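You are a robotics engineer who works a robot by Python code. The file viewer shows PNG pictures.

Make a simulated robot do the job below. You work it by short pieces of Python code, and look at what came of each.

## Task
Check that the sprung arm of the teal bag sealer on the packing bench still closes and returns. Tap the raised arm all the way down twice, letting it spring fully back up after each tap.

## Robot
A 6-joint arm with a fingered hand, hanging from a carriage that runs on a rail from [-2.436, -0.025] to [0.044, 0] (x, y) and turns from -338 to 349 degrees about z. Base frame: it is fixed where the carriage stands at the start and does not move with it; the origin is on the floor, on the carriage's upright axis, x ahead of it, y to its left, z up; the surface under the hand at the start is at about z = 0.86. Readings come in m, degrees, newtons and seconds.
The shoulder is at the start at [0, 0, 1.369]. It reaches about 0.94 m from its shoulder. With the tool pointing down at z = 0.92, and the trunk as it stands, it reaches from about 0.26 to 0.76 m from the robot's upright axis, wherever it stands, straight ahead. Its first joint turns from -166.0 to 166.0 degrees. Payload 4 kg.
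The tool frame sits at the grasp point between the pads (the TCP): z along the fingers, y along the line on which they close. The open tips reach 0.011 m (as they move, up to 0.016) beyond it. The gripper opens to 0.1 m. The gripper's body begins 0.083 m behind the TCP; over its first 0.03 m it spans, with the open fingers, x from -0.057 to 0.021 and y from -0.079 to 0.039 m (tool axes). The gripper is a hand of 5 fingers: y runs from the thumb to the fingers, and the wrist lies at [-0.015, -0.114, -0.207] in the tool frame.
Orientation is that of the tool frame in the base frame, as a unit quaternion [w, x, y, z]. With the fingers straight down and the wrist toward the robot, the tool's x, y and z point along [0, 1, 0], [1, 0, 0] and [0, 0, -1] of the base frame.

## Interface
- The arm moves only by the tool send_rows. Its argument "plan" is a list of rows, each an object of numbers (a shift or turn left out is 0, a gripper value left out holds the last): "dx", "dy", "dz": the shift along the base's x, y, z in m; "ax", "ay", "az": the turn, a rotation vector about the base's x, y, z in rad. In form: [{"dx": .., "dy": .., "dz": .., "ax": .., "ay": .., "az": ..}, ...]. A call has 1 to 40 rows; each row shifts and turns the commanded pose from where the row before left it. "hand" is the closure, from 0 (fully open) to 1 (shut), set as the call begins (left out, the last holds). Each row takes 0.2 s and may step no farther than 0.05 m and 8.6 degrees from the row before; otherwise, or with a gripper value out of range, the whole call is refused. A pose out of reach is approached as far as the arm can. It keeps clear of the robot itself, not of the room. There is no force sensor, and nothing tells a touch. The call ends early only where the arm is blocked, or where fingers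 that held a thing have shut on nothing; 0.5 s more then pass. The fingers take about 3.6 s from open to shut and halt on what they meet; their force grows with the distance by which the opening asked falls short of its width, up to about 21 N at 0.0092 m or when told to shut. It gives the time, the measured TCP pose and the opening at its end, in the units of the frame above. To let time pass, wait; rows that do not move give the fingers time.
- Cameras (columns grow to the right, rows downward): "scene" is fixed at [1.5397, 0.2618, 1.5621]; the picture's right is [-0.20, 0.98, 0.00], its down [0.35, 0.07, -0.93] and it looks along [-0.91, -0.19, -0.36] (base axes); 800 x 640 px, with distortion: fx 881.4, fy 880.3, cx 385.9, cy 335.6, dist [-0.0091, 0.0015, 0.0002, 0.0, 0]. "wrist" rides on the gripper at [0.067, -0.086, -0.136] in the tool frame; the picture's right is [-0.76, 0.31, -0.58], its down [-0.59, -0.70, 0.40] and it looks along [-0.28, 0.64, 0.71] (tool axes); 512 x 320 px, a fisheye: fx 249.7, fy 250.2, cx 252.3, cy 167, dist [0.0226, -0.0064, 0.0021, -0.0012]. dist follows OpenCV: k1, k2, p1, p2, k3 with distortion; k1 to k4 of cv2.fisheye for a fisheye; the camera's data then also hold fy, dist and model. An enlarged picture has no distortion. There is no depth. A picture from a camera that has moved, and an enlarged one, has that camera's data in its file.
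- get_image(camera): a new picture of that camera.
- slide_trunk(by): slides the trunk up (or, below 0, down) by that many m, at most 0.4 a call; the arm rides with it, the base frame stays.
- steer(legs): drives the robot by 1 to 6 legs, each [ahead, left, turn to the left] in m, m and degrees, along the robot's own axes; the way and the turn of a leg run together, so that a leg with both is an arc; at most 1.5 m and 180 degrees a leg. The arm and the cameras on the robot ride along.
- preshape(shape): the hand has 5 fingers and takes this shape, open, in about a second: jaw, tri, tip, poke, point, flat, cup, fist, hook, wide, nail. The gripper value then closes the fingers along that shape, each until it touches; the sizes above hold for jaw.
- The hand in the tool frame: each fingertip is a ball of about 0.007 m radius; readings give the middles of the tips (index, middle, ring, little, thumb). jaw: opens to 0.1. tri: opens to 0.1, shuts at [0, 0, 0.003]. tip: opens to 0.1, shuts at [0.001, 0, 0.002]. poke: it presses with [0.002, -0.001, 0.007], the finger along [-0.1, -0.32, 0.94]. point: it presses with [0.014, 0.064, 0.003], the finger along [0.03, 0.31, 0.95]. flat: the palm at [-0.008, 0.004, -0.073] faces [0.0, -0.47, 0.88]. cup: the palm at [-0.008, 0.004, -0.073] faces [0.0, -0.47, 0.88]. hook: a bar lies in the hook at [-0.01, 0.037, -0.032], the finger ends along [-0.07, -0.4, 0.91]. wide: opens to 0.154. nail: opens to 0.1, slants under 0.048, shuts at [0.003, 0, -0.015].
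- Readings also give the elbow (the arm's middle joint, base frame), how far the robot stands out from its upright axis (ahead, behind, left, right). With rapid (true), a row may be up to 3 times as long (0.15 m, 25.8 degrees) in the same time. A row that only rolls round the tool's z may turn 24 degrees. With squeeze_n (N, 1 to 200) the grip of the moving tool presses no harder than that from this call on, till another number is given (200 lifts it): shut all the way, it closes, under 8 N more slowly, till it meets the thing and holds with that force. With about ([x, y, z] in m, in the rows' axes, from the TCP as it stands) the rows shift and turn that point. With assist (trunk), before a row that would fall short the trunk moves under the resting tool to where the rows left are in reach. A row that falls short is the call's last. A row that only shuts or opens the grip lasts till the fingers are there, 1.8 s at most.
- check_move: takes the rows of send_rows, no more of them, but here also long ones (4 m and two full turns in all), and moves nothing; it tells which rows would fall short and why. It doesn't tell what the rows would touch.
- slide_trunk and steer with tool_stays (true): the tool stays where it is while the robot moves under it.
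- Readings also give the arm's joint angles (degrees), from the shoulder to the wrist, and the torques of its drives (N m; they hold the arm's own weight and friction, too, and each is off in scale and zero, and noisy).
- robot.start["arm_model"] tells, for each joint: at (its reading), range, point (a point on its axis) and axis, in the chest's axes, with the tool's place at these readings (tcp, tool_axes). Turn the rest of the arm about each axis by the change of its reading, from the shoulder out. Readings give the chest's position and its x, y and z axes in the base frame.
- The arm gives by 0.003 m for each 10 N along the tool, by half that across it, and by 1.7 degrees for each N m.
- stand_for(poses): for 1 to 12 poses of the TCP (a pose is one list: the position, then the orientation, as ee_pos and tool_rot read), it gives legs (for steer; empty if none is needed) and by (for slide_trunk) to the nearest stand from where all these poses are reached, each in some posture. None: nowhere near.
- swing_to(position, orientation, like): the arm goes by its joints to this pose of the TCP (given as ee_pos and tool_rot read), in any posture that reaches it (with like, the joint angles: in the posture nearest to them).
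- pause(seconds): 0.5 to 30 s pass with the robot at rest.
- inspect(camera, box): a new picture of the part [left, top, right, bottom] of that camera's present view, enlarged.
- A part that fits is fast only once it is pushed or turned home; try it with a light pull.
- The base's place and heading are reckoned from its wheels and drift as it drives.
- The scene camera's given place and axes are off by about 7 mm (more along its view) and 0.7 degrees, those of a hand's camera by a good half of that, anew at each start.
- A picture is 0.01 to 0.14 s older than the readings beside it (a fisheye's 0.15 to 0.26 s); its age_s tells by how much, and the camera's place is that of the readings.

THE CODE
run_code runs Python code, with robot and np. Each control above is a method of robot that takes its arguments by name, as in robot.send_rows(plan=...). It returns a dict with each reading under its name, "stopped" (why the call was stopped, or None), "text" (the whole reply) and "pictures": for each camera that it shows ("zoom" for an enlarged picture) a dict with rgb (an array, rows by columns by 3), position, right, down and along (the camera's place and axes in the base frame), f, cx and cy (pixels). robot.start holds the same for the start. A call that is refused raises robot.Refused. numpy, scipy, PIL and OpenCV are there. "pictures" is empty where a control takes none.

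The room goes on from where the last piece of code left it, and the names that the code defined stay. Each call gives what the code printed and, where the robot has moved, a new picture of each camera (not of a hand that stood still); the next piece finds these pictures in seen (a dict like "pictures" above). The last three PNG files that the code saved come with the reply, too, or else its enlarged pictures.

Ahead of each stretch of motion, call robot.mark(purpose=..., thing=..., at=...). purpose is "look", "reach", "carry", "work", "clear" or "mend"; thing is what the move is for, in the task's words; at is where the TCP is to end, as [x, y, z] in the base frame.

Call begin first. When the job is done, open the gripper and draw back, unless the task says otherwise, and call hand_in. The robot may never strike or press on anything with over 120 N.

Request:
begin()

```text
The code runs in /workdir/runs/start0.
time_s: 0.0
ee_pos: [0.6585, -0.0819, 1.3409]
tool_rot: [0.0, 0.707, 0.707, 0.0]
grip_width: 0.1001
shape: jaw
fingertips: [[0.0066, 0.0546, -0.0005], [-0.0107, 0.0569, 0.0041], [-0.028, 0.0562, 0.0], [-0.0427, 0.0526, -0.0208], [0.0004, -0.0571, 0.0031]]
joint angles: [8.3, 70.5, 0.0, 80.8, 11.9, -115.0, -17.4]
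joint torques: [-2.17, 25.53, 0.31, 7.76, 0.15, 0.48, 0.45]
elbow: [0.359, -0.0514, 1.2822]
trunk travel left (down, up): [-0.322, 0.278]
robot x, y, heading: [-0.0005, 0.0015, -0.1]
stands out: [0.729, 0.094, 0.094, 0.144]
chest position: [0.0003, 0.0, 1.3689]
chest axes: [[1.0, 0.0, 0.0], [0.0, 1.0, 0.0], [0.0, 0.0, 1.0]]
at 0 s; pictures: scene, wrist
```

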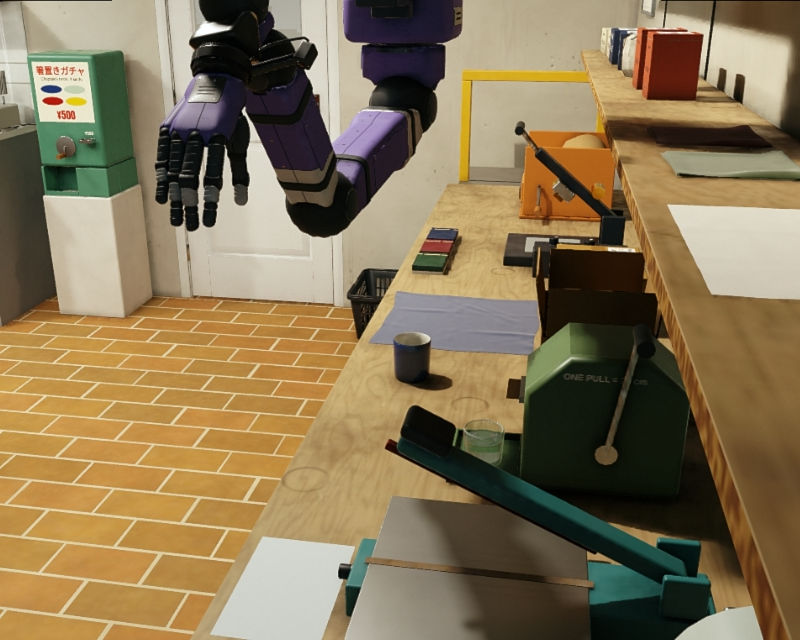

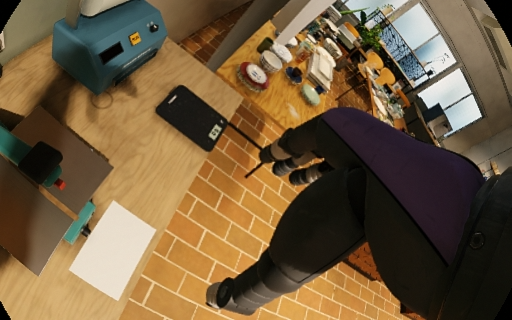

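```python
import json
from PIL import Image
s=robot.start
print(s.keys())
print(s['arm_model'])
for c,p in s['pictures'].items():
    print(c,{k:v for k,v in p.items() if k!='rgb'})
z1=robot.inspect(camera='scene',box=[320,380,760,640])
z2=robot.inspect(camera='wrist',box=[0,95,160,275])
z3=robot.inspect(camera='scene',box=[370,385,500,490])
for z in (z1,z2,z3):
    print(z['text']); print({k:(v if k!='rgb' else v.shape) for k,v in z['pictures']['zoom'].items()})
```

```text
dict_keys(['stopped', 'text', 'time_s', 'ee_pos', 'tool_rot', 'grip_width', 'shape', 'fingertips', 'joint angles', 'joint torques', 'elbow', 'trunk travel left (down, up)', 'robot x, y, heading', 'stands out', 'chest position', 'chest axes', 'pictures', 'arm_model'])
{'at': [8.32, 70.48, 0.0, 80.78, 11.87, -115.02, -17.44], 'range': [[-164.0, 164.0], [-66.0, 124.0], [0.0, 0.0], [2.0, 147.0], [-84.0, 84.0], [-115.0, 115.0], [-172.0, 172.0]], 'point': [[0.0, 0.0, 0.1028], [0.0, 0.0, 0.0], [0.1038, -0.0152, -0.0372], [0.3586, -0.0524, -0.0887], [0.5099, -0.0745, 0.1123], [0.5439, -0.0958, 0.1793], [0.5861, -0.0958, 0.1234]], 'axis': [[0.0, 0.0, -1.0], [-0.1447, -0.9895, 0.0], [0.0, 0.0, 0.0], [-0.1447, -0.9895, 0.0], [0.8676, -0.1268, -0.4809], [-0.2394, -0.954, -0.1804], [0.6018, -0.0001, -0.7986]], 'slides': [False, False, False, False, False, False, False], 'tcp': [0.6582, -0.0808, -0.0277], 'tool_axes': [[0.0001, 1.0, 0.0], [1.0, -0.0001, 0.0], [0.0, 0.0, -1.0]]}
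scene {'position': array([1.5397, 0.2618, 1.5621]), 'right': array([-0.201 ,  0.9796,  0.    ]), 'down': array([ 0.3529,  0.0724, -0.9328]), 'along': array([-0.9138, -0.1875, -0.3603]), 'f': 881.4, 'cx': 385.9, 'cy': 335.6, 'fy': 880.3, 'dist': array([-0.0091,  0.0015,  0.0002,  0.    ,  0.    ]), 'model': 'radial', 'age_s': 0.071}
wrist {'position': array([ 0.5732, -0.0139,  1.4769]), 'right': array([ 0.3054, -0.757 ,  0.5777]), 'down': array([-0.7031, -0.5884, -0.3994]), 'along': array([ 0.6422, -0.2841, -0.7119]), 'f': 249.7, 'cx': 252.3, 'cy': 167.0, 'fy': 250.2, 'dist': array([ 0.0226, -0.0064,  0.0021, -0.0012]), 'model': 'fisheye', 'age_s': 0.194}
1.81 times; it has an f, cx and cy of its own
{'position': array([1.5397, 0.2618, 1.5621]), 'right': array([-0.201 ,  0.9796,  0.    ]), 'down': array([ 0.3529,  0.0724, -0.9328]), 'along': array([-0.9138, -0.1875, -0.3603]), 'f': 1598.9, 'cx': 119.5, 'cy': 28.9, 'age_s': 0.071, 'rgb': (640, 800, 3)}
1.54 times; it has an f, cx and cy of its own
{'position': array([ 0.5732, -0.0139,  1.4769]), 'right': array([ 0.3054, -0.757 ,  0.5777]), 'down': array([-0.7031, -0.5884, -0.3994]), 'along': array([ 0.6422, -0.2841, -0.7119]), 'f': 385.6, 'cx': 660.9, 'cy': 203.0, 'age_s': 0.194, 'rgb': (512, 512, 3)}
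6.08 times; it has an f, cx and cy of its own
{'position': array([1.5397, 0.2618, 1.5621]), 'right': array([-0.201 ,  0.9796,  0.    ]), 'down': array([ 0.3529,  0.0724, -0.9328]), 'along': array([-0.9138, -0.1875, -0.3603]), 'f': 5363.2, 'cx': 101.2, 'cy': -300.9, 'age_s': 0.071, 'rgb': (640, 800, 3)}
at 0 s; pictures: 002_zoom.png, 003_zoom.png, 004_zoom.png
```

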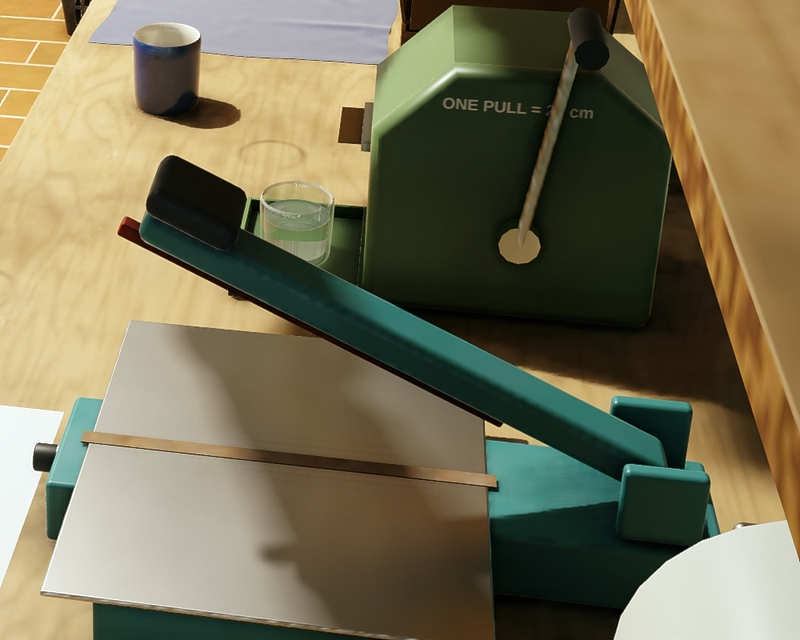

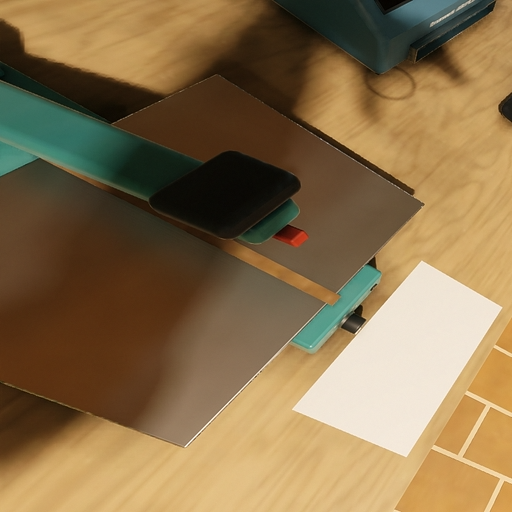

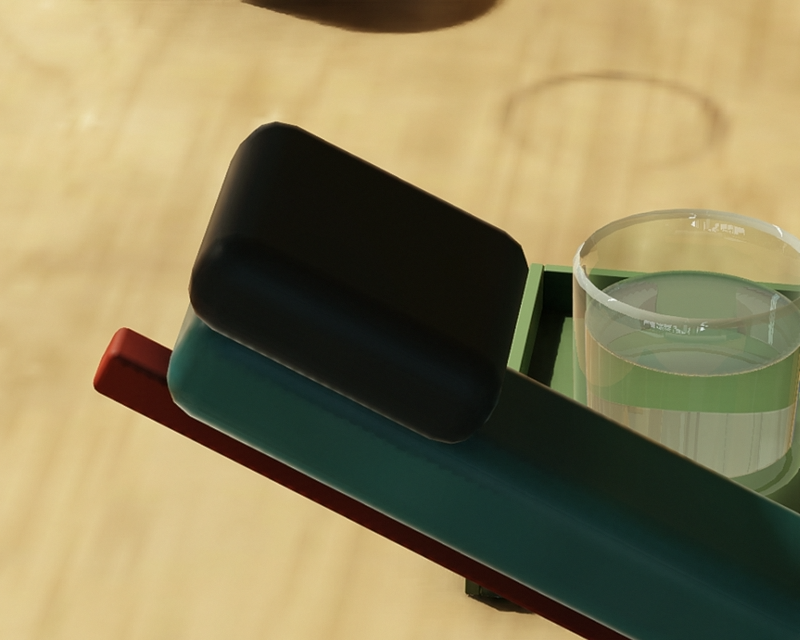

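```python
import cv2
np.set_printoptions(precision=4,suppress=True)
def ray(p,u,v):
    if p.get('model')=='fisheye':
        K=np.array([[p['f'],0,p['cx']],[0,p['fy'],p['cy']],[0,0,1]])
        x,y=cv2.fisheye.undistortPoints(np.array([[[u,v]]],float),K,np.array(p['dist'],float))[0,0]
    elif p.get('model')=='radial':
        K=np.array([[p['f'],0,p['cx']],[0,p['fy'],p['cy']],[0,0,1]])
        x,y=cv2.undistortPoints(np.array([[[u,v]]],float),K,np.array(p['dist'],float))[0,0]
    else:
        x=(u-p['cx'])/p['f'];y=(v-p['cy'])/p['f']
    d=x*np.array(p['right'])+y*np.array(p['down'])+np.array(p['along'])
    return np.array(p['position']),d/np.linalg.norm(d)
def tri(*rs):
    A=np.zeros((3,3));b=np.zeros(3)
    for o,d in rs:
        M=np.eye(3)-np.outer(d,d);A+=M;b+=M@o
    x=np.linalg.solve(A,b)
    return x,[round(float(np.linalg.norm(np.cross(x-o,d))),4) for o,d in rs]
def proj(p,X):
    X=np.atleast_2d(X)-p['position']
    c=np.stack([X@p['right'],X@p['down'],X@p['along']],1)
    if p.get('model')=='fisheye':
        K=np.array([[p['f'],0,p['cx']],[0,p['fy'],p['cy']],[0,0,1]])
        return cv2.fisheye.projectPoints(c[None],np.zeros(3),np.zeros(3),K,np.array(p['dist'],float))[0][0]
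    return np.stack([c[:,0]/c[:,2]*p['f']+p['cx'],c[:,1]/c[:,2]*p['f']+p['cy']],1)
def onplane(r,ax,val):
    o,d=r;return o+d*(val-o[ax])/d[ax]
Z1,Z2,Z3=[z['pictures']['zoom'] for z in (z1,z2,z3)]
for n,a,b in [('red',(124,225),(302,238)),('strip',(83,436),(337,299)),('pl-x',(131,320),(186,446)),('pl+x',(41,593),(424,204)),('paper',(63,411),(292,408)),('knob',(37,457),(360,325)),('pad',(198,190),(225,190))]:
    print(n,tri(ray(Z1,*a),ray(Z2,*b)))
z4=robot.inspect(camera='scene',box=[610,515,760,640])
z5=robot.inspect(camera='scene',box=[325,520,475,640])
z6=robot.inspect(camera='wrist',box=[10,130,110,250])
Z4,Z5,Z6=[z['pictures']['zoom'] for z in (z4,z5,z6)]
```

```text
red (array([0.6639, 0.0912, 1.0871]), [0.0062, 0.0062])
strip (array([0.6649, 0.0655, 0.9264]), [0.008, 0.008])
pl-x (array([0.5179, 0.069 , 0.9286]), [0.0081, 0.0081])
pl+x (array([0.8113, 0.0729, 0.9199]), [0.0071, 0.0071])
paper (array([0.5663, 0.029 , 0.8746]), [0.0094, 0.0094])
knob (array([0.657 , 0.032 , 0.8987]), [0.0085, 0.0085])
pad (array([0.6604, 0.1373, 1.1155]), [0.0067, 0.0067])
at 0 s; pictures: 005_zoom.png, 006_zoom.png, 007_zoom.png
```

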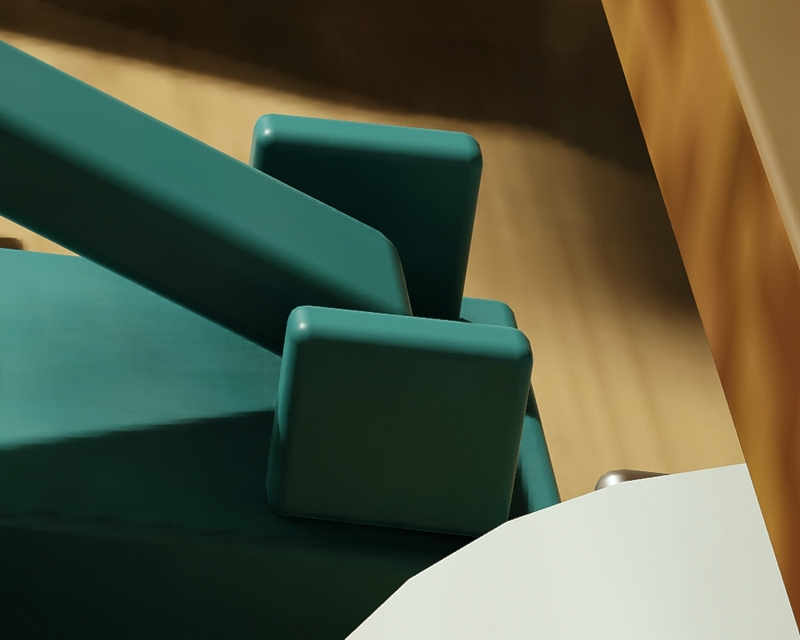

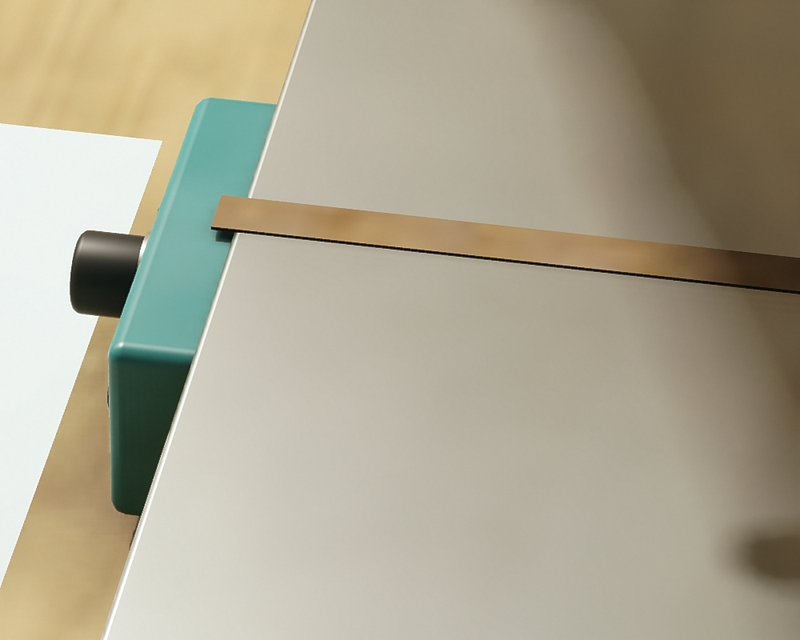

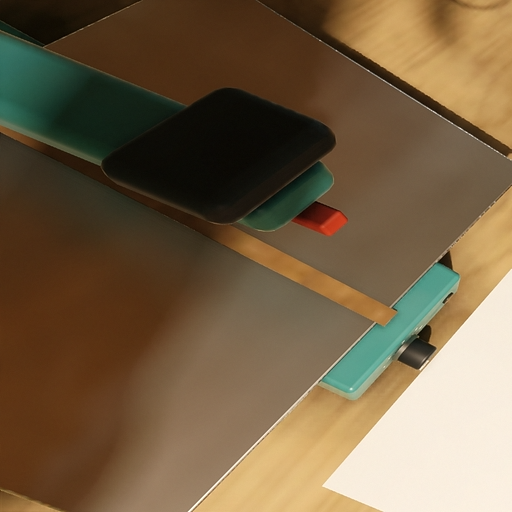

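```python
from scipy.spatial.transform import Rotation as Rot
def Rq(q): return Rot.from_quat([q[1],q[2],q[3],q[0]]).as_matrix()
def tips(r): return np.array(r['ee_pos'])+np.array(r['fingertips'])@Rq(r['tool_rot']).T
def draw(p,X,name,rad=None):
    im=np.ascontiguousarray(p['rgb']).copy()
    for x,uv in zip(np.atleast_2d(X),proj(p,X)):
        r=3 if rad is None else int(rad*p['f']/np.linalg.norm(x-p['position']))
        cv2.circle(im,(int(round(uv[0])),int(round(uv[1]))),r,(0,255,0),1)
    Image.fromarray(im).save(name)
Z7=robot.inspect(camera='scene',box=[135,140,270,248])['pictures']['zoom']
Z8=robot.inspect(camera='wrist',box=[190,120,390,320])['pictures']['zoom']
T=tips(s);print(T,proj(Z7,T),proj(Z8,T))
draw(Z7,T,'a.png',0.007);draw(Z8,T,'b.png',0.007)
```

```text
[[ 0.7131 -0.0753  1.3414]
 [ 0.7154 -0.0926  1.3368]
 [ 0.7147 -0.1099  1.3409]
 [ 0.7111 -0.1246  1.3617]
 [ 0.6014 -0.0815  1.3378]] [[533.0895 519.1764]
 [435.4613 543.4054]
 [341.4139 514.3651]
 [260.6465 387.879 ]
 [717.255  396.2578]] [[176.2224  87.9545]
 [201.7666 113.888 ]
 [237.7946 135.416 ]
 [299.5036 144.4456]
 [ 71.2626 392.6086]]
at 0 s; pictures: a.png, b.png
```

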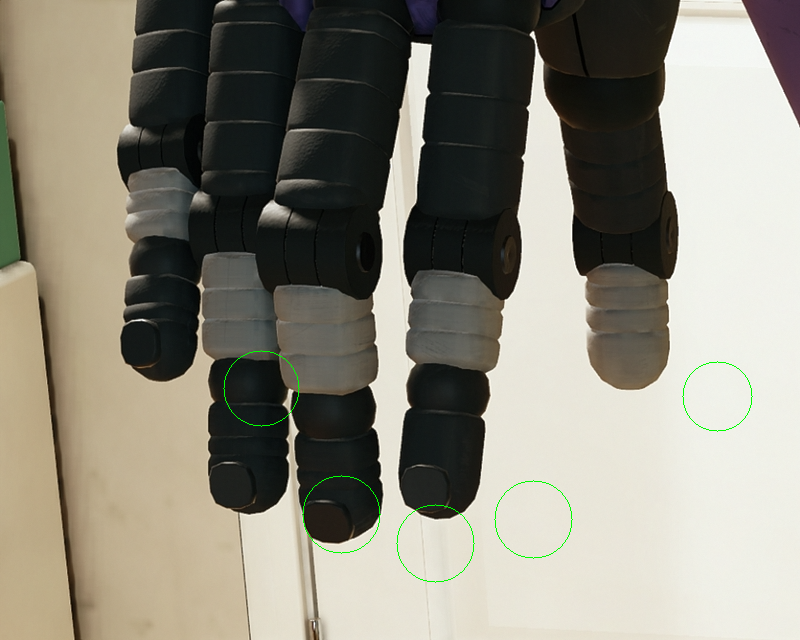

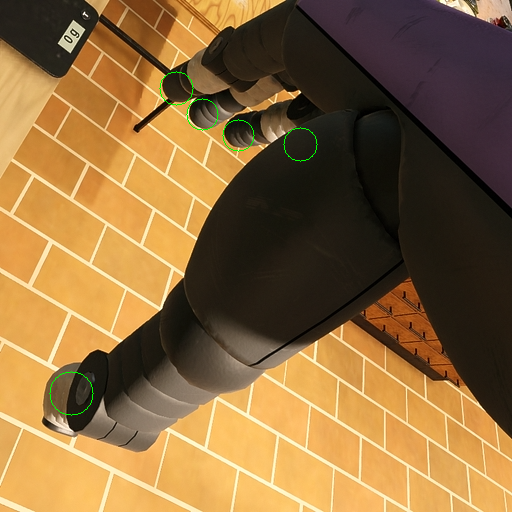

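```python
from scipy.optimize import least_squares
def adj(p,c):
    q=dict(p);R=Rot.from_rotvec(c[3:]).as_matrix()
    q['position']=np.array(p['position'])+c[:3]
    for k in('right','down','along'):q[k]=R@np.array(p[k])
    return q
obs=np.array([[441,479],[341,503],[249,474],[159,344],[628,352]])
pairs=[('red',Z3,(112,358),Z6,(337,221)),('strip',Z5,(216,212),Z6,(391,319)),('pl-x',Z1,(131,320),Z2,(186,446)),('pl+x',Z1,(41,593),Z2,(424,204)),('paper',Z5,(162,141),Z6,(323,486)),('knob',Z5,(78,273),Z6,(427,357)),('paper2',Z1,(-1,-1),None,None)][:-1]
def res(c):
    r=[c[:3]/0.007,c[3:6]/np.radians(.7),c[6:9]/0.003,c[9:]/np.radians(.4)]
    r.append(((proj(adj(Z7,c[:6]),T)-obs)/6).ravel())
    for n,a,ua,b,ub in pairs:
        o1,d1=ray(adj(a,c[:6]),*ua);o2,d2=ray(adj(b,c[6:]),*ub)
        nn=np.cross(d1,d2);r.append([(o1-o2)@nn/np.linalg.norm(nn)/0.0015])
        if n=='paper': r.append([(tri((o1,d1),(o2,d2))[0][2]-0.86)/0.005])
    return np.concatenate(r)
sol=least_squares(res,np.zeros(12));C=sol.x;print(C,sol.cost)
for n,a,ua,b,ub in pairs: print(n,tri(ray(adj(a,C[:6]),*ua),ray(adj(b,C[6:]),*ub)))
S=lambda p:adj(p,C[:6])
st=tri(ray(S(Z5),216,212),ray(adj(Z6,C[6:]),391,319))[0]
print('strip far',onplane(ray(S(Z1),497,483),2,st[2]))
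print('pad',tri(ray(S(Z3),365,245),ray(adj(Z6,C[6:]),222,148)))
for n,p,u in [('red',Z3,(97,385)),('red rear',Z1,(500,426)),('padtop',Z3,(365,245)),('cheek tops front',Z4,(280,218)),('cheek tops rear',Z4,(500,243))]:
    print(n,onplane(ray(S(p),*u),0,st[0]))
for n,p,u in [('cheek bot f',Z4,(270,512)),('cheek bot r',Z4,(505,535)),('cheek top f',Z4,(290,325)),('cheek top r',Z4,(530,352))]:
    print(n,onplane(ray(S(p),*u),0,st[0]+0.04))
for u in [(583,52),(640,240),(690,400),(770,640)]:
    print('shelf',[onplane(ray(S(s['pictures']['scene']),*u),2,z) for z in (1.2,1.3)])
```

```text
[-0.0033  0.0028 -0.001   0.0044 -0.0068 -0.0125 -0.0002  0.      0.0004
 -0.0012 -0.0001  0.0005] 2.0238754000674573
red (array([0.6646, 0.1003, 1.0783]), [0.0002, 0.0002])
strip (array([0.6626, 0.0733, 0.9151]), [0.0, 0.0])
pl-x (array([0.5136, 0.0787, 0.9149]), [0.0001, 0.0001])
pl+x (array([0.8122, 0.0806, 0.913 ]), [0.0002, 0.0002])
paper (array([0.5623, 0.0373, 0.8604]), [0.0001, 0.0001])
knob (array([0.6556, 0.0394, 0.8885]), [0.0006, 0.0006])
strip far [0.6598 0.3443 0.9151]
pad (array([0.6619, 0.1475, 1.1055]), [0.0002, 0.0002])
red [0.6626 0.0973 1.0713]
red rear [0.6626 0.3421 0.9603]
padtop [0.6626 0.1474 1.1058]
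cheek tops front [0.6626 0.4146 0.9652]
cheek tops rear [0.6626 0.4611 0.9652]
cheek bot f [0.7026 0.4142 0.9174]
cheek bot r [0.7026 0.4627 0.9189]
cheek top f [0.7026 0.4128 0.966 ]
cheek top r [0.7026 0.4616 0.9663]
shelf [array([-4.2818,  0.3851,  1.2   ]), array([-2.6707,  0.3517,  1.3   ])]
shelf [array([0.1656, 0.4021, 1.2   ]), array([0.5452, 0.364 , 1.3   ])]
shelf [array([0.7446, 0.4059, 1.2   ]), array([0.9639, 0.3668, 1.3   ])]
shelf [array([1.0794, 0.4112, 1.2   ]), array([1.2059, 0.3706, 1.3   ])]
at 0 s; pictures: none, as the robot has not moved
```

```python
am=s['arm_model']
def fk(q,chest=np.array(s['chest position'])):
    R=np.eye(3);t=np.zeros(3);pts=[]
    for i in range(7):
        p=np.array(am['point'][i]);a=np.array(am['axis'][i]);pts.append(R@p+t+chest)
        Ri=Rot.from_rotvec(a*np.radians(q[i]-am['at'][i])).as_matrix()
        t=t+R@(p-Ri@p);R=R@Ri
    return R@np.array(am['tcp'])+t+chest,R@np.array(am['tool_axes']).T,np.array(pts)
def ik(P,Rt,q0):
    def f(q):
        p,R,_=fk(q);return np.r_[p-P,0.2*Rot.from_matrix(R@Rt.T).as_rotvec(),1e-6*(q-q0)]
    return least_squares(f,q0).x
H=np.array([0.662,0.438,0.942]);pad0=np.array([0.662,0.1474,1.1058])
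def padpt(th,off=0.007):  # th: degrees pressed from the raised state
    n=np.array([0,np.sin(np.radians(25)),np.cos(np.radians(25))])
    return H+Rot.from_rotvec([np.radians(th),0,0]).apply(pad0+off*n-H)
R0=Rq(s['tool_rot'])
for ay in (0,-10,-18):
    Rt=Rot.from_rotvec(np.radians([-7,ay,0])).as_matrix()@R0
    q=np.array(am['at'])
    print(ay,'finger',Rt@np.array([-.1,-.32,.94]))
    for th in (-6,0,12,25,27):
        q=ik(padpt(th),Rt,q);print(th,padpt(th),q.round(0),fk(q)[2][3])
sc=S(s['pictures']['scene'])
for n,u in [('cup',(411,378)),('glass',(483,468)),('green',(523,490)),('edge',(300,440))]: print(n,onplane(ray(sc,*u),2,0.86))
```

```text
0 finger [-0.32   -0.2138 -0.9208]
-6 [0.662  0.1697 1.1413] [ -10.   60.   -0.   67.  -82. -102.   86.] [0.3361 0.0622 1.2187]
0 [0.662  0.1504 1.1121] [  -8.   58.    0.   68.  -88. -100.   91.] [0.3323 0.0482 1.2057]
12 [0.662  0.1213 1.0486] [ -4.  48.   0.  76. -69. -94.  68.] [0.3016 0.0208 1.1498]
25 [0.662  0.1054 0.9746] [-18.  40.   0.  72.  53. -69. -40.] [0.2532 0.0839 1.1077]
27 [0.662  0.1045 0.963 ] [-18.  39.   0.  71.  49. -69. -37.] [0.2487 0.0804 1.1024]
-10 finger [-0.1534 -0.2166 -0.9621]
-6 [0.662  0.1697 1.1413] [ -13.   65.    0.   59. -129. -109.  135.] [0.3438 0.0779 1.2458]
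0 [0.662  0.1504 1.1121] [ -12.   64.   -0.   54. -141. -113.  147.] [0.3432 0.073  1.2413]
12 [0.662  0.1213 1.0486] [ -11.   63.   -0.   40. -157. -126.  164.] [0.3409 0.0659 1.2315]
25 [0.662  0.1054 0.9746] [ -10.   62.    0.   19. -165. -148.  174.] [0.3389 0.0617 1.2249]
27 [0.662  0.1045 0.963 ] [ -10.   60.    0.   19. -166. -150.  175.] [0.3359 0.0607 1.2177]
-18 finger [-0.0165 -0.218  -0.9738]
-6 [0.662  0.1697 1.1413] [ -14.   60.   -0.   68. -134. -113.  140.] [0.3299 0.0807 1.2139]
0 [0.662  0.1504 1.1121] [ -13.   58.    0.   65. -143. -116.  148.] [0.3263 0.073  1.2028]
12 [0.662  0.1213 1.0486] [ -11.   55.    0.   56. -156. -126.  162.] [0.3184 0.0629 1.1844]
25 [0.662  0.1054 0.9746] [ -11.   59.    0.   19. -165. -157.  175.] [0.3322 0.0629 1.2105]
27 [0.662  0.1045 0.963 ] [ -11.   58.    0.   18. -166. -159.  176.] [0.329  0.0617 1.2034]
cup [0.0022 0.0212 0.86  ]
glass [0.3189 0.1879 0.86  ]
green [0.3727 0.2527 0.86  ]
edge [ 0.2858 -0.1193  0.86  ]
at 0 s; pictures: none, as the robot has not moved
```

```python
rg=np.array(am['range']);lo=rg[:,0]-1e-3;hi=rg[:,1]+1e-3
def ik(P,Rt,q0):
    q0=np.clip(q0,lo+1e-4,hi-1e-4)
    def f(q):
        p,R,_=fk(q);return np.r_[p-P,0.2*Rot.from_matrix(R@Rt.T).as_rotvec(),1e-6*(q-q0)]
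    r=least_squares(f,q0,bounds=(lo,hi));return r.x,np.linalg.norm(r.fun[:6])
for ay in (-10,-15,-18):
  for az in (0,10):
    Rt=Rot.from_rotvec(np.radians([-7,0,0])).as_matrix()@Rot.from_euler('yz',[ay,az],degrees=True).as_matrix()@R0
    q=np.array([-10,50,0,80,0,-50,0.])
    print(ay,az,'finger',Rt@np.array([-.1,-.32,.94]))
    for th in (-6,0,12,27):
        q,e=ik(padpt(th),Rt,q);print(th,q.round(0),round(e,4),fk(q)[2][3],fk(q)[2][4])
```

```text
-10 0 finger [-0.1519 -0.2188 -0.9618]
-6 [-27.  53.   0.  78.  84. -66. -70.] 0.009 [0.2851 0.1452 1.1765] [0.4743 0.2416 1.3133]
0 [-25.  50.   0.  80.  83. -67. -69.] 0.0 [0.2792 0.1325 1.1594] [0.474  0.225  1.2908]
12 [-22.  40.   0.  83.  64. -67. -52.] 0.0 [0.2482 0.0988 1.1081] [0.4611 0.1836 1.2143]
27 [-18.  30.   0.  81.  39. -61. -28.] 0.0 [0.2103 0.0669 1.0679] [0.4447 0.1415 1.125 ]
-10 10 finger [-0.1322 -0.2435 -0.9588]
-6 [-25.  53.  -0.  80.  84. -75. -79.] 0.0026 [0.292  0.1331 1.1782] [0.4813 0.2194 1.3213]
0 [-23.  49.   0.  83.  76. -76. -72.] 0.0 [0.2803 0.1161 1.1513] [0.4766 0.1975 1.2877]
12 [-17.  37.   0.  88.  42. -75. -42.] 0.0 [0.2404 0.0735 1.093 ] [0.4575 0.14   1.2036]
27 [-12.  29.   0.  84.  15. -66. -17.] 0.0 [0.206  0.0425 1.0606] [0.446  0.092  1.1217]
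-15 0 finger [-0.0658 -0.22   -0.9712]
-6 [-28.  50.  -0.  84.  83. -64. -69.] 0.0 [0.2734 0.1445 1.1597] [0.4556 0.2409 1.3055]
0 [-26.  45.   0.  86.  76. -65. -63.] 0.0 [0.261  0.1259 1.1335] [0.4521 0.2181 1.2703]
12 [-22.  35.   0.  89.  56. -64. -44.] 0.0 [0.2278 0.0898 1.0872] [0.4403 0.1736 1.195 ]
27 [-17.  27.   0.  84.  34. -57. -24.] 0.0 [0.1923 0.0602 1.0547] [0.4274 0.1338 1.1104]
-15 10 finger [-0.0474 -0.2298 -0.97  ]
-6 [-25.  48.  -0.  87.  76. -74. -71.] 0.0 [0.2755 0.1264 1.1509] [0.4593 0.2108 1.3021]
0 [-22.  43.  -0.  90.  62. -75. -59.] 0.0 [0.2586 0.1043 1.1207] [0.4526 0.1826 1.2621]
12 [-15.  32.  -0.  93.  28. -72. -29.] 0.0 [0.2197 0.0599 1.0731] [0.4387 0.1196 1.1839]
27 [-11.  25.   0.  87.  10. -61. -14.] 0.0 [0.1894 0.0363 1.0493] [0.4306 0.0825 1.1085]
-18 0 finger [-0.0139 -0.2203 -0.9733]
-6 [-28.  47.   0.  87.  78. -63. -65.] 0.0 [0.263  0.1403 1.1441] [0.4433 0.2367 1.2923]
0 [-26.  42.  -0.  90.  70. -64. -58.] 0.0 [0.2495 0.1208 1.1188] [0.4397 0.213  1.257 ]
12 [-21.  33.  -0.  91.  50. -62. -40.] 0.0 [0.2159 0.0841 1.0762] [0.4289 0.1672 1.1833]
27 [-17.  25.  -0.  86.  31. -53. -21.] 0.0 [0.182  0.0564 1.0479] [0.4177 0.1295 1.1015]
-18 10 finger [ 0.0037 -0.2211 -0.9732]
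-6 [-24.  45.   0.  91.  68. -73. -64.] 0.0 [0.2631 0.1193 1.1325] [0.4459 0.2023 1.2858]
0 [-21.  39.   0.  94.  52. -73. -50.] 0.0 [0.2449 0.0951 1.1037] [0.4396 0.1708 1.2457]
12 [-14.  29.   0.  95.  21. -69. -23.] 0.0 [0.2088 0.0532 1.0641] [0.4293 0.1095 1.1736]
27 [-10.  24.   0.  88.   8. -57. -12.] 0.0 [0.1799 0.0331 1.0435] [0.4218 0.0776 1.1004]
at 0 s; pictures: none, as the robot has not moved
```

```python
fd=np.array([-.1,-.32,.94]);fd/=np.linalg.norm(fd)
for az in (10,15,20,25,30):
    Ra=Rot.from_euler('yz',[-18,az],degrees=True).as_matrix()@R0
    tgt=np.array([0,-0.21,-0.978]);a=np.cross(Ra@fd,tgt)
    Rt=Rot.from_rotvec(a).as_matrix()@Ra
    q=np.array([-10,50,0,80,0,-50,0.]);print(az)
    for th in (27,12,0,-6):
        q,e=ik(padpt(th),Rt,q);print(th,q.round(0),round(e,4),fk(q)[2][3])
robot.mark(purpose='reach',thing='raised arm of the teal bag sealer',at=padpt(-6).tolist())
r=robot.preshape(shape='poke');print(r['text'])
Za=robot.inspect(camera='scene',box=[125,80,325,240])['pictures']['zoom']
draw(S(Za),tips(r),'a.png',0.007)
```

```text
10
27 [-10.  24.   0.  88.   7. -58. -11.] 0.0 [0.1802 0.0318 1.0436]
12 [-14.  29.   0.  95.  19. -69. -21.] 0.0 [0.2088 0.0512 1.0638]
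0 [-21.  39.   0.  94.  51. -74. -48.] 0.0 [0.2448 0.0933 1.103 ]
-6 [-24.  45.   0.  91.  67. -74. -63.] 0.0 [0.2633 0.118  1.132 ]
15
27 [ -6.  24.  -0.  87.  -6. -59.  -5.] 0.0 [0.1858 0.0205 1.0458]
12 [ -8.  29.  -0.  95.  -5. -71.  -4.] 0.0 [0.2133 0.0314 1.0642]
0 [-16.  36.  -0.  96.  22. -79. -26.] 0.0 [0.2401 0.0674 1.0912]
-6 [-22.  43.  -0.  93.  54. -79. -55.] 0.0 [0.2621 0.1034 1.1239]
20
27 [ -3.  26.  -0.  86. -20. -59.   2.] 0.0 [0.1952 0.0095 1.0509]
12 [ -3.  32.  -0.  92. -30. -70.  14.] 0.0 [0.2272 0.0127 1.073 ]
0 [ -5.  39.  -0.  93. -44. -78.  29.] 0.0 [0.2627 0.0219 1.1045]
-6 [ -6.  44.  -0.  92. -53. -81.  39.] 0.0 [0.2821 0.0297 1.1262]
25
27 [  0.  28.  -0.  83. -32. -58.   7.] 0.0 [ 0.2075 -0.0011  1.0586]
12 [  0.  35.  -0.  89. -48. -68.  25.] 0.0 [ 0.2438 -0.0013  1.0862]
0 [ -2.  43.  -0.  89. -64. -74.  44.] 0.0 [0.2821 0.0075 1.1245]
-6 [ -3.  48.  -0.  87. -72. -76.  53.] 0.0 [0.3005 0.0169 1.148 ]
30
27 [  3.  31.  -0.  80. -42. -57.  11.] 0.0 [ 0.2215 -0.011   1.0687]
12 [  3.  38.  -0.  85. -59. -65.  31.] 0.0 [ 0.2588 -0.0119  1.1002]
0 [  0.  46.  -0.  84. -73. -69.  49.] 0.0 [ 0.2948 -0.0016  1.1398]
-6 [ -2.  51.  -0.  83. -79. -71.  56.] 0.0 [0.311  0.0086 1.1626]
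time_s: 1.6
ee_pos: [0.6584, -0.0819, 1.3409]
tool_rot: [0.0, 0.707, 0.707, 0.0]
grip_width: 0.0
shape: poke
fingertips: [[0.0023, 0.0074, 0.002], [-0.0087, -0.01, -0.0289], [-0.0242, -0.0141, -0.033], [-0.0371, -0.0128, -0.04], [0.0114, 0.0007, -0.0352]]
joint angles: [8.3, 70.5, 0.0, 80.8, 11.9, -115.0, -17.4]
joint torques: [-2.21, 25.7, 0.4, 7.77, 0.13, 0.42, 0.39]
elbow: [0.359, -0.0514, 1.2822]
trunk travel left (down, up): [-0.322, 0.278]
robot x, y, heading: [-0.0005, 0.0015, -0.1]
stands out: [0.701, 0.094, 0.094, 0.145]
chest position: [0.0003, 0.0, 1.3689]
chest axes: [[1.0, 0.0, 0.0], [0.0, 1.0, 0.0], [0.0, 0.0, 1.0]]
at 2 s; pictures: scene, wrist, a.png
```

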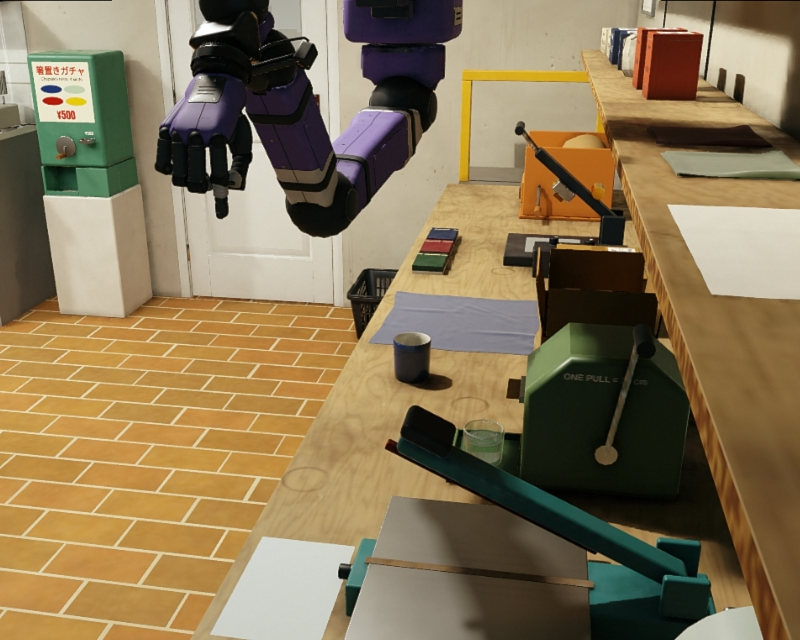

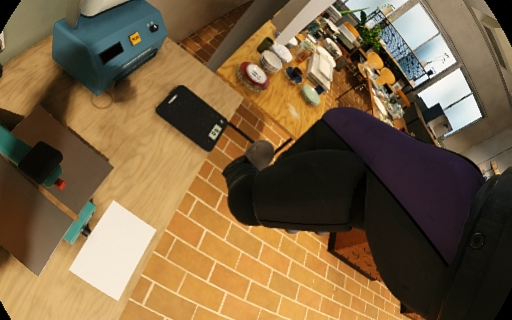

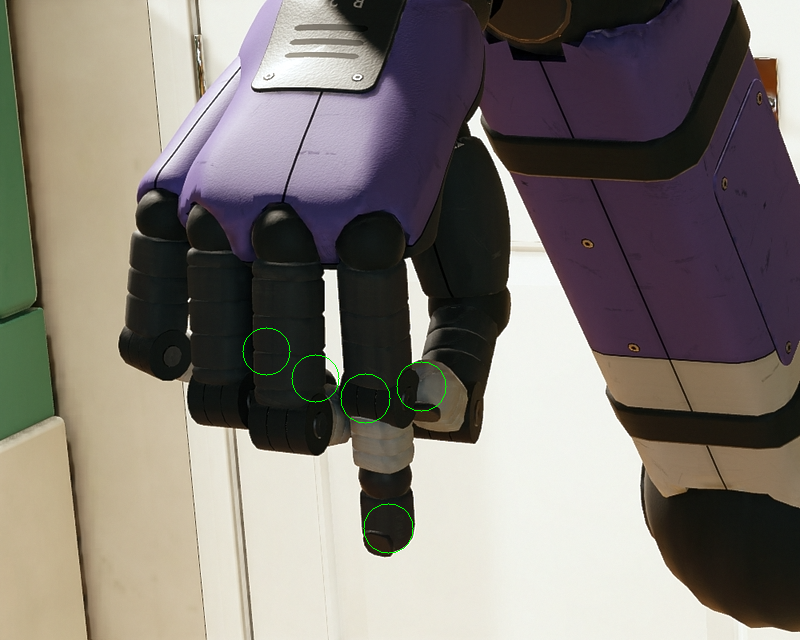

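```python
tipT=np.array(r['fingertips'][0])
def mkR(az,ay=-18):
    Ra=Rot.from_euler('yz',[ay,az],degrees=True).as_matrix()@R0
    return Rot.from_rotvec(np.cross(Ra@fd,np.array([0,-0.21,-0.978]))).as_matrix()@Ra
for az in (16.5,17,17.5,18):
    Rt=mkR(az);q=np.array([-10,50,0,80,0,-50,0.]);print(az)
    for th in (27,12,5,0,-3,-5):
        q,e=ik(padpt(th)-Rt@tipT,Rt,q);print(th,q.round(0),round(e,4))
Rt=mkR(17.5);q=np.array([-10,50,0,80,0,-50,0.])
for th in (27,12,5,0,-3,-5): q,e=ik(padpt(th)-Rt@tipT,Rt,q)
qh=q
for t in np.linspace(0,1,11):
    p,R,pts=fk(np.array(am['at'])*(1-t)+t*qh);print(round(t,1),p,pts[3])
```

```text
16.5
27 [ -5.  24.  -0.  89. -12. -59.  -2.] 0.0
12 [ -6.  29.  -0.  96. -16. -72.   4.] 0.0
5 [ -8.  32.  -0.  98. -15. -77.   5.] 0.0
0 [-10.  35.  -0.  99.  -7. -81.  -1.] 0.0
-3 [-17.  37.  -0.  98.  26. -82. -31.] 0.0
-5 [-20.  41.  -0.  96.  47. -82. -49.] 0.0
17
27 [ -4.  24.  -0.  89. -13. -59.  -1.] 0.0
12 [ -5.  29.  -0.  96. -18. -72.   6.] 0.0
5 [ -7.  33.  -0.  97. -20. -77.   9.] 0.0
0 [ -9.  35.  -0.  98. -19. -80.   9.] 0.0
-3 [-12.  36.  -0.  99.  -2. -82.  -6.] 0.0
-5 [-10.  38.   0.  98. -17. -83.   9.] 0.0011
17.5
27 [ -4.  24.  -0.  88. -14. -59.  -1.] 0.0
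12 [ -5.  30.  -0.  95. -21. -72.   8.] 0.0
5 [ -6.  33.  -0.  97. -25. -77.  13.] 0.0
0 [ -7.  36.  -0.  97. -28. -80.  17.] 0.0
-3 [ -8.  38.   0.  97. -29. -82.  19.] 0.0
-5 [ -9.  39.   0.  97. -28. -83.  18.] 0.0
18
27 [ -3.  24.  -0.  88. -16. -59.   0.] 0.0
12 [ -4.  30.  -0.  95. -24. -72.  10.] 0.0
5 [ -5.  34.  -0.  97. -29. -77.  16.] 0.0
0 [ -6.  37.  -0.  97. -35. -80.  22.] 0.0
-3 [ -7.  39.  -0.  96. -39. -81.  27.] 0.0
-5 [ -7.  40.  -0.  96. -43. -82.  31.] 0.0
0.0 [ 0.6585 -0.0808  1.3412] [ 0.3589 -0.0524  1.2802]
0.1 [ 0.6679 -0.0649  1.3191] [ 0.3549 -0.041   1.2603]
0.2 [ 0.6758 -0.047   1.2975] [ 0.3494 -0.0298  1.2407]
0.3 [ 0.682  -0.0269  1.2764] [ 0.3426 -0.019   1.2216]
0.4 [ 0.6863 -0.0048  1.2557] [ 0.3343 -0.0085  1.2029]
0.5 [0.6884 0.0193 1.2354] [0.3247 0.0014 1.1846]
0.6 [0.688  0.0452 1.2153] [0.3139 0.0108 1.167 ]
0.7 [0.6847 0.0727 1.1954] [0.3018 0.0194 1.15  ]
0.8 [0.6784 0.1015 1.1757] [0.2886 0.0272 1.1336]
0.9 [0.6687 0.1313 1.1562] [0.2743 0.0342 1.118 ]
1.0 [0.6554 0.1618 1.1368] [0.259  0.0402 1.1031]
at 2 s; pictures: none, as the robot has not moved
```

```python
Rt=mkR(21);q=np.array([-10,50,0,80,0,-50,0.])
for th in (27,12,5,0,-3,-5): q,e=ik(padpt(th)-Rt@tipT,Rt,q);print(th,q.round(0),e)
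qh=q
def quat(R):
    x,y,z,w=Rot.from_matrix(R).as_quat();return [w,x,y,z]
P=padpt(-5)-Rt@tipT
robot.mark(purpose='reach',thing='raised arm of the teal bag sealer',at=P.tolist())
r=robot.swing_to(position=P.tolist(),orientation=quat(Rt),like=qh.tolist());print(r['text'],P,quat(Rt))
Za=robot.inspect(camera='scene',box=[350,340,530,484])['pictures']['zoom']
draw(S(Za),np.vstack([tips(r)[0],padpt(0)]),'a.png',0.007)
```

```text
27 [ -1.  25.  -0.  87. -24. -59.   4.] 2.3156202284603216e-08
12 [ -1.  32.   0.  93. -38. -70.  19.] 4.0464125462666635e-08
5 [ -2.  36.   0.  94. -48. -75.  30.] 3.72002082463049e-08
0 [ -3.  40.  -0.  93. -56. -77.  40.] 3.6710847060747844e-08
-3 [ -3.  43.  -0.  93. -62. -78.  46.] 2.371367050032784e-08
-5 [ -4.  45.  -0.  92. -65. -79.  50.] 1.5921861354108146e-08
time_s: 4.2
ee_pos: [0.6558, 0.1615, 1.1363]
tool_rot: [0.11, 0.557, 0.819, 0.077]
grip_width: 0.0
shape: poke
fingertips: [[0.0036, 0.002, 0.0004], [-0.0094, -0.0107, -0.0323], [-0.0244, -0.0169, -0.0408], [-0.0345, -0.0157, -0.049], [0.0073, -0.0038, -0.0391]]
joint angles: [-3.9, 44.6, 0.0, 91.8, -65.2, -79.0, 49.9]
joint torques: [-1.61, 23.17, 0.6, 8.76, 1.03, 0.33, 0.51]
elbow: [0.2867, 0.019, 1.1304]
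trunk travel left (down, up): [-0.322, 0.278]
robot x, y, heading: [-0.0005, 0.0015, -0.1]
stands out: [0.693, 0.094, 0.204, 0.094]
chest position: [-0.0012, -0.0002, 1.3689]
chest axes: [[1.0, 0.0, 0.0], [0.0, 1.0, 0.0], [0.0, 0.0, 1.0]] [0.6557 0.1614 1.1369] [np.float64(0.11111283877811141), np.float64(0.5569310292080533), np.float64(0.8195361408988565), np.float64(0.07643480571400342)]
at 4 s; pictures: scene, wrist, a.png
```

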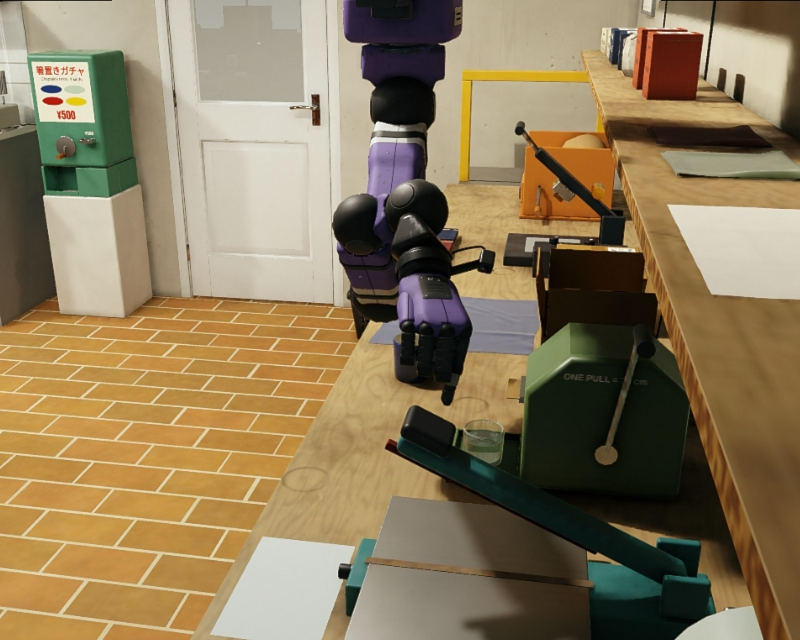

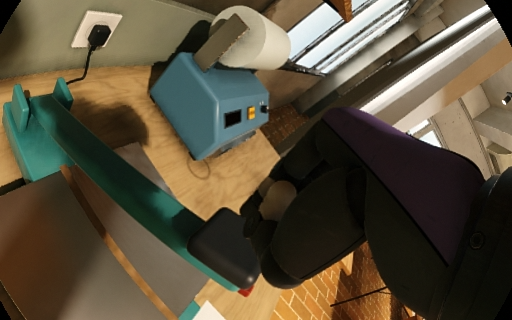

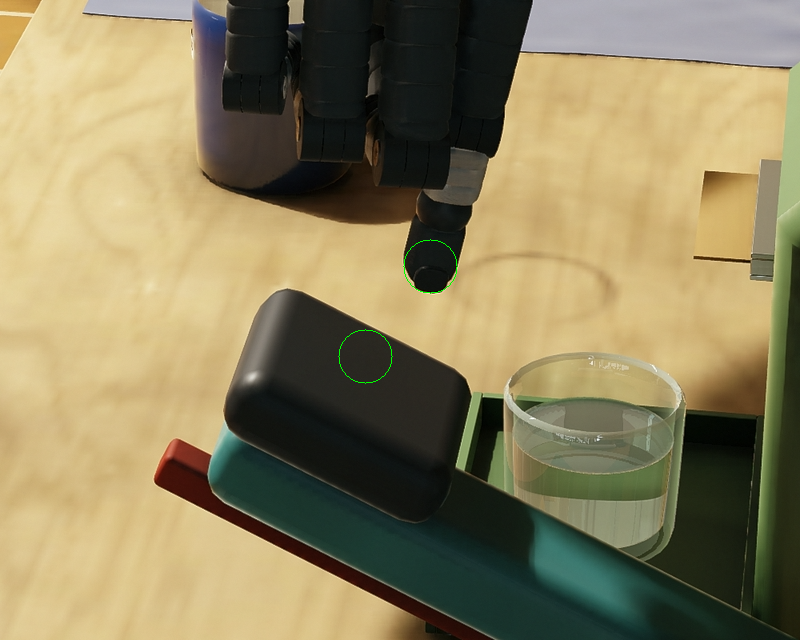

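```python
W=adj(seen['wrist'],np.zeros(6))
pts=np.array([pad0,H,st,[0.6598,0.3443,0.9151],[0.6646,0.1003,1.0783],tips(r)[0]])
im=cv2.resize(W['rgb'],None,fx=2.5,fy=2.5,interpolation=cv2.INTER_CUBIC)
im=(255*(im/255.)**0.6).astype(np.uint8)
for uv in proj(W,pts): cv2.circle(im,(int((uv[0]+.5)*2.5),int((uv[1]+.5)*2.5)),4,(255,0,255),1)
Image.fromarray(im).save('a.png')
print(tri(ray(W,64,168),ray(S(Z1),497,483)),tri(ray(W,247,294),ray(S(Z3),112,358)),tips(r)[0])
tipT=np.array(r['fingertips'][0])
def rows(ths,P0):
    out=[];p=np.array(P0)
    for th in ths:
        n=padpt(th)-Rt@tipT;d=n-p;p=n
        out.append(dict(dx=float(d[0]),dy=float(d[1]),dz=float(d[2])))
    return out,p
pl,Pe=rows([-2,1.5,6.5,12,17,21,24,25.3],P)
print(robot.check_move(plan=pl)['text'],Pe)
Zup=robot.inspect(camera='scene',box=[370,385,500,490])['pictures']['zoom']
```

```text
(array([0.661 , 0.3415, 0.9146]), [0.003, 0.003]) (array([0.6594, 0.0992, 1.0757]), [0.0004, 0.0004]) [0.6564 0.1656 1.1361]
every row is in reach
fingertips at the last pose, as now bent (base frame): [[0.662, 0.105, 0.973], [0.646, 0.089, 1.002], [0.644, 0.072, 1.011], [0.646, 0.063, 1.02], [0.646, 0.106, 1.009]] [0.6614 0.1012 0.9731]
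at 4 s; pictures: scene, wrist, a.png
```

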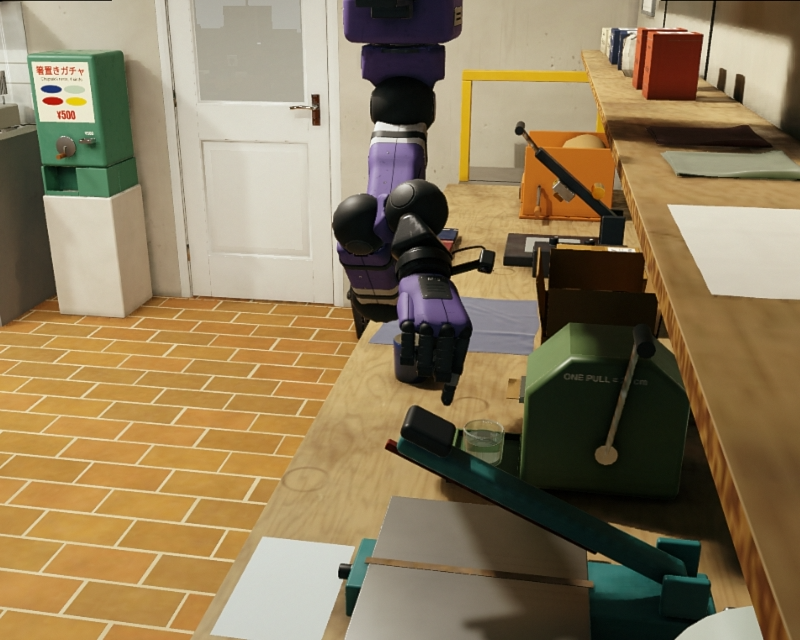

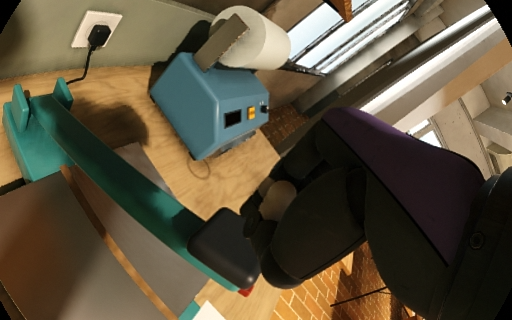

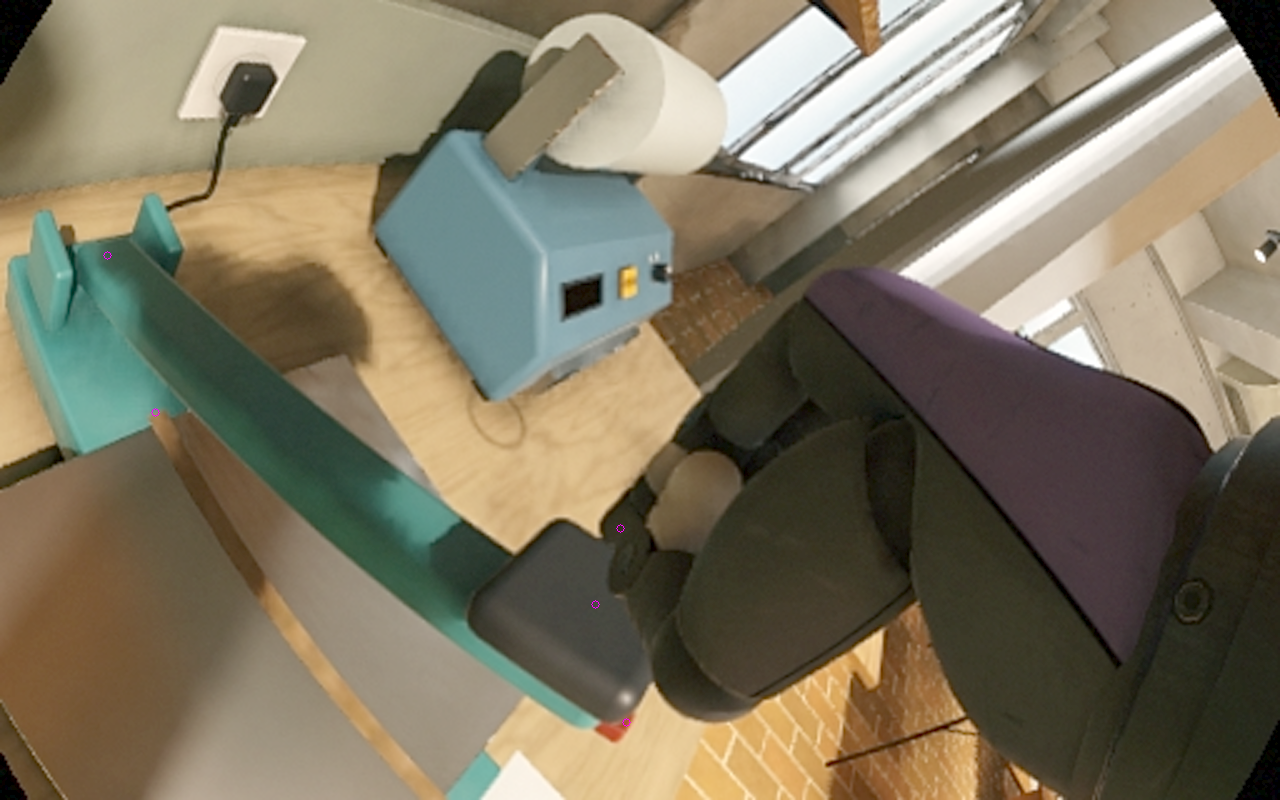

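```python
pl,Pe=rows([-2,1.5,6.5,12,17,21,24,25.6],P)
robot.mark(purpose='work',thing='raised arm of the teal bag sealer',at=Pe.tolist())
r=robot.send_rows(plan=pl);print(r['text'],Pe,tips(r)[0])
Zd=robot.inspect(camera='scene',box=[335,495,468,601])['pictures']['zoom']
```

```text
time_s: 6.3
ee_pos: [0.6627, 0.1002, 0.9762]
tool_rot: [0.111, 0.557, 0.819, 0.08]
grip_width: 0.0
shape: poke
fingertips: [[0.003, 0.0, -0.001], [-0.0094, -0.0107, -0.0323], [-0.0244, -0.0169, -0.0408], [-0.0345, -0.0157, -0.049], [0.0073, -0.0038, -0.0391]]
joint angles: [-1.2, 26.7, 0.0, 87.0, -24.8, -60.2, 5.5]
joint torques: [-1.42, 12.66, 0.73, 6.4, 0.32, -0.7, 0.3]
elbow: [0.2023, 0.0018, 1.0541]
joints allow a turn about the tool's z of: [100.0, -70.0]
trunk travel left (down, up): [-0.322, 0.278]
robot x, y, heading: [-0.0005, 0.0015, -0.1]
stands out: [0.699, 0.094, 0.143, 0.094]
chest position: [-0.0007, -0.0001, 1.3691]
chest axes: [[1.0, 0.0, 0.0006], [0.0, 1.0, 0.0001], [-0.0006, -0.0001, 1.0]] [0.6614 0.101  0.9714] [0.6614 0.103  0.9769]
at 6 s; pictures: scene, wrist, 020_zoom.png
```

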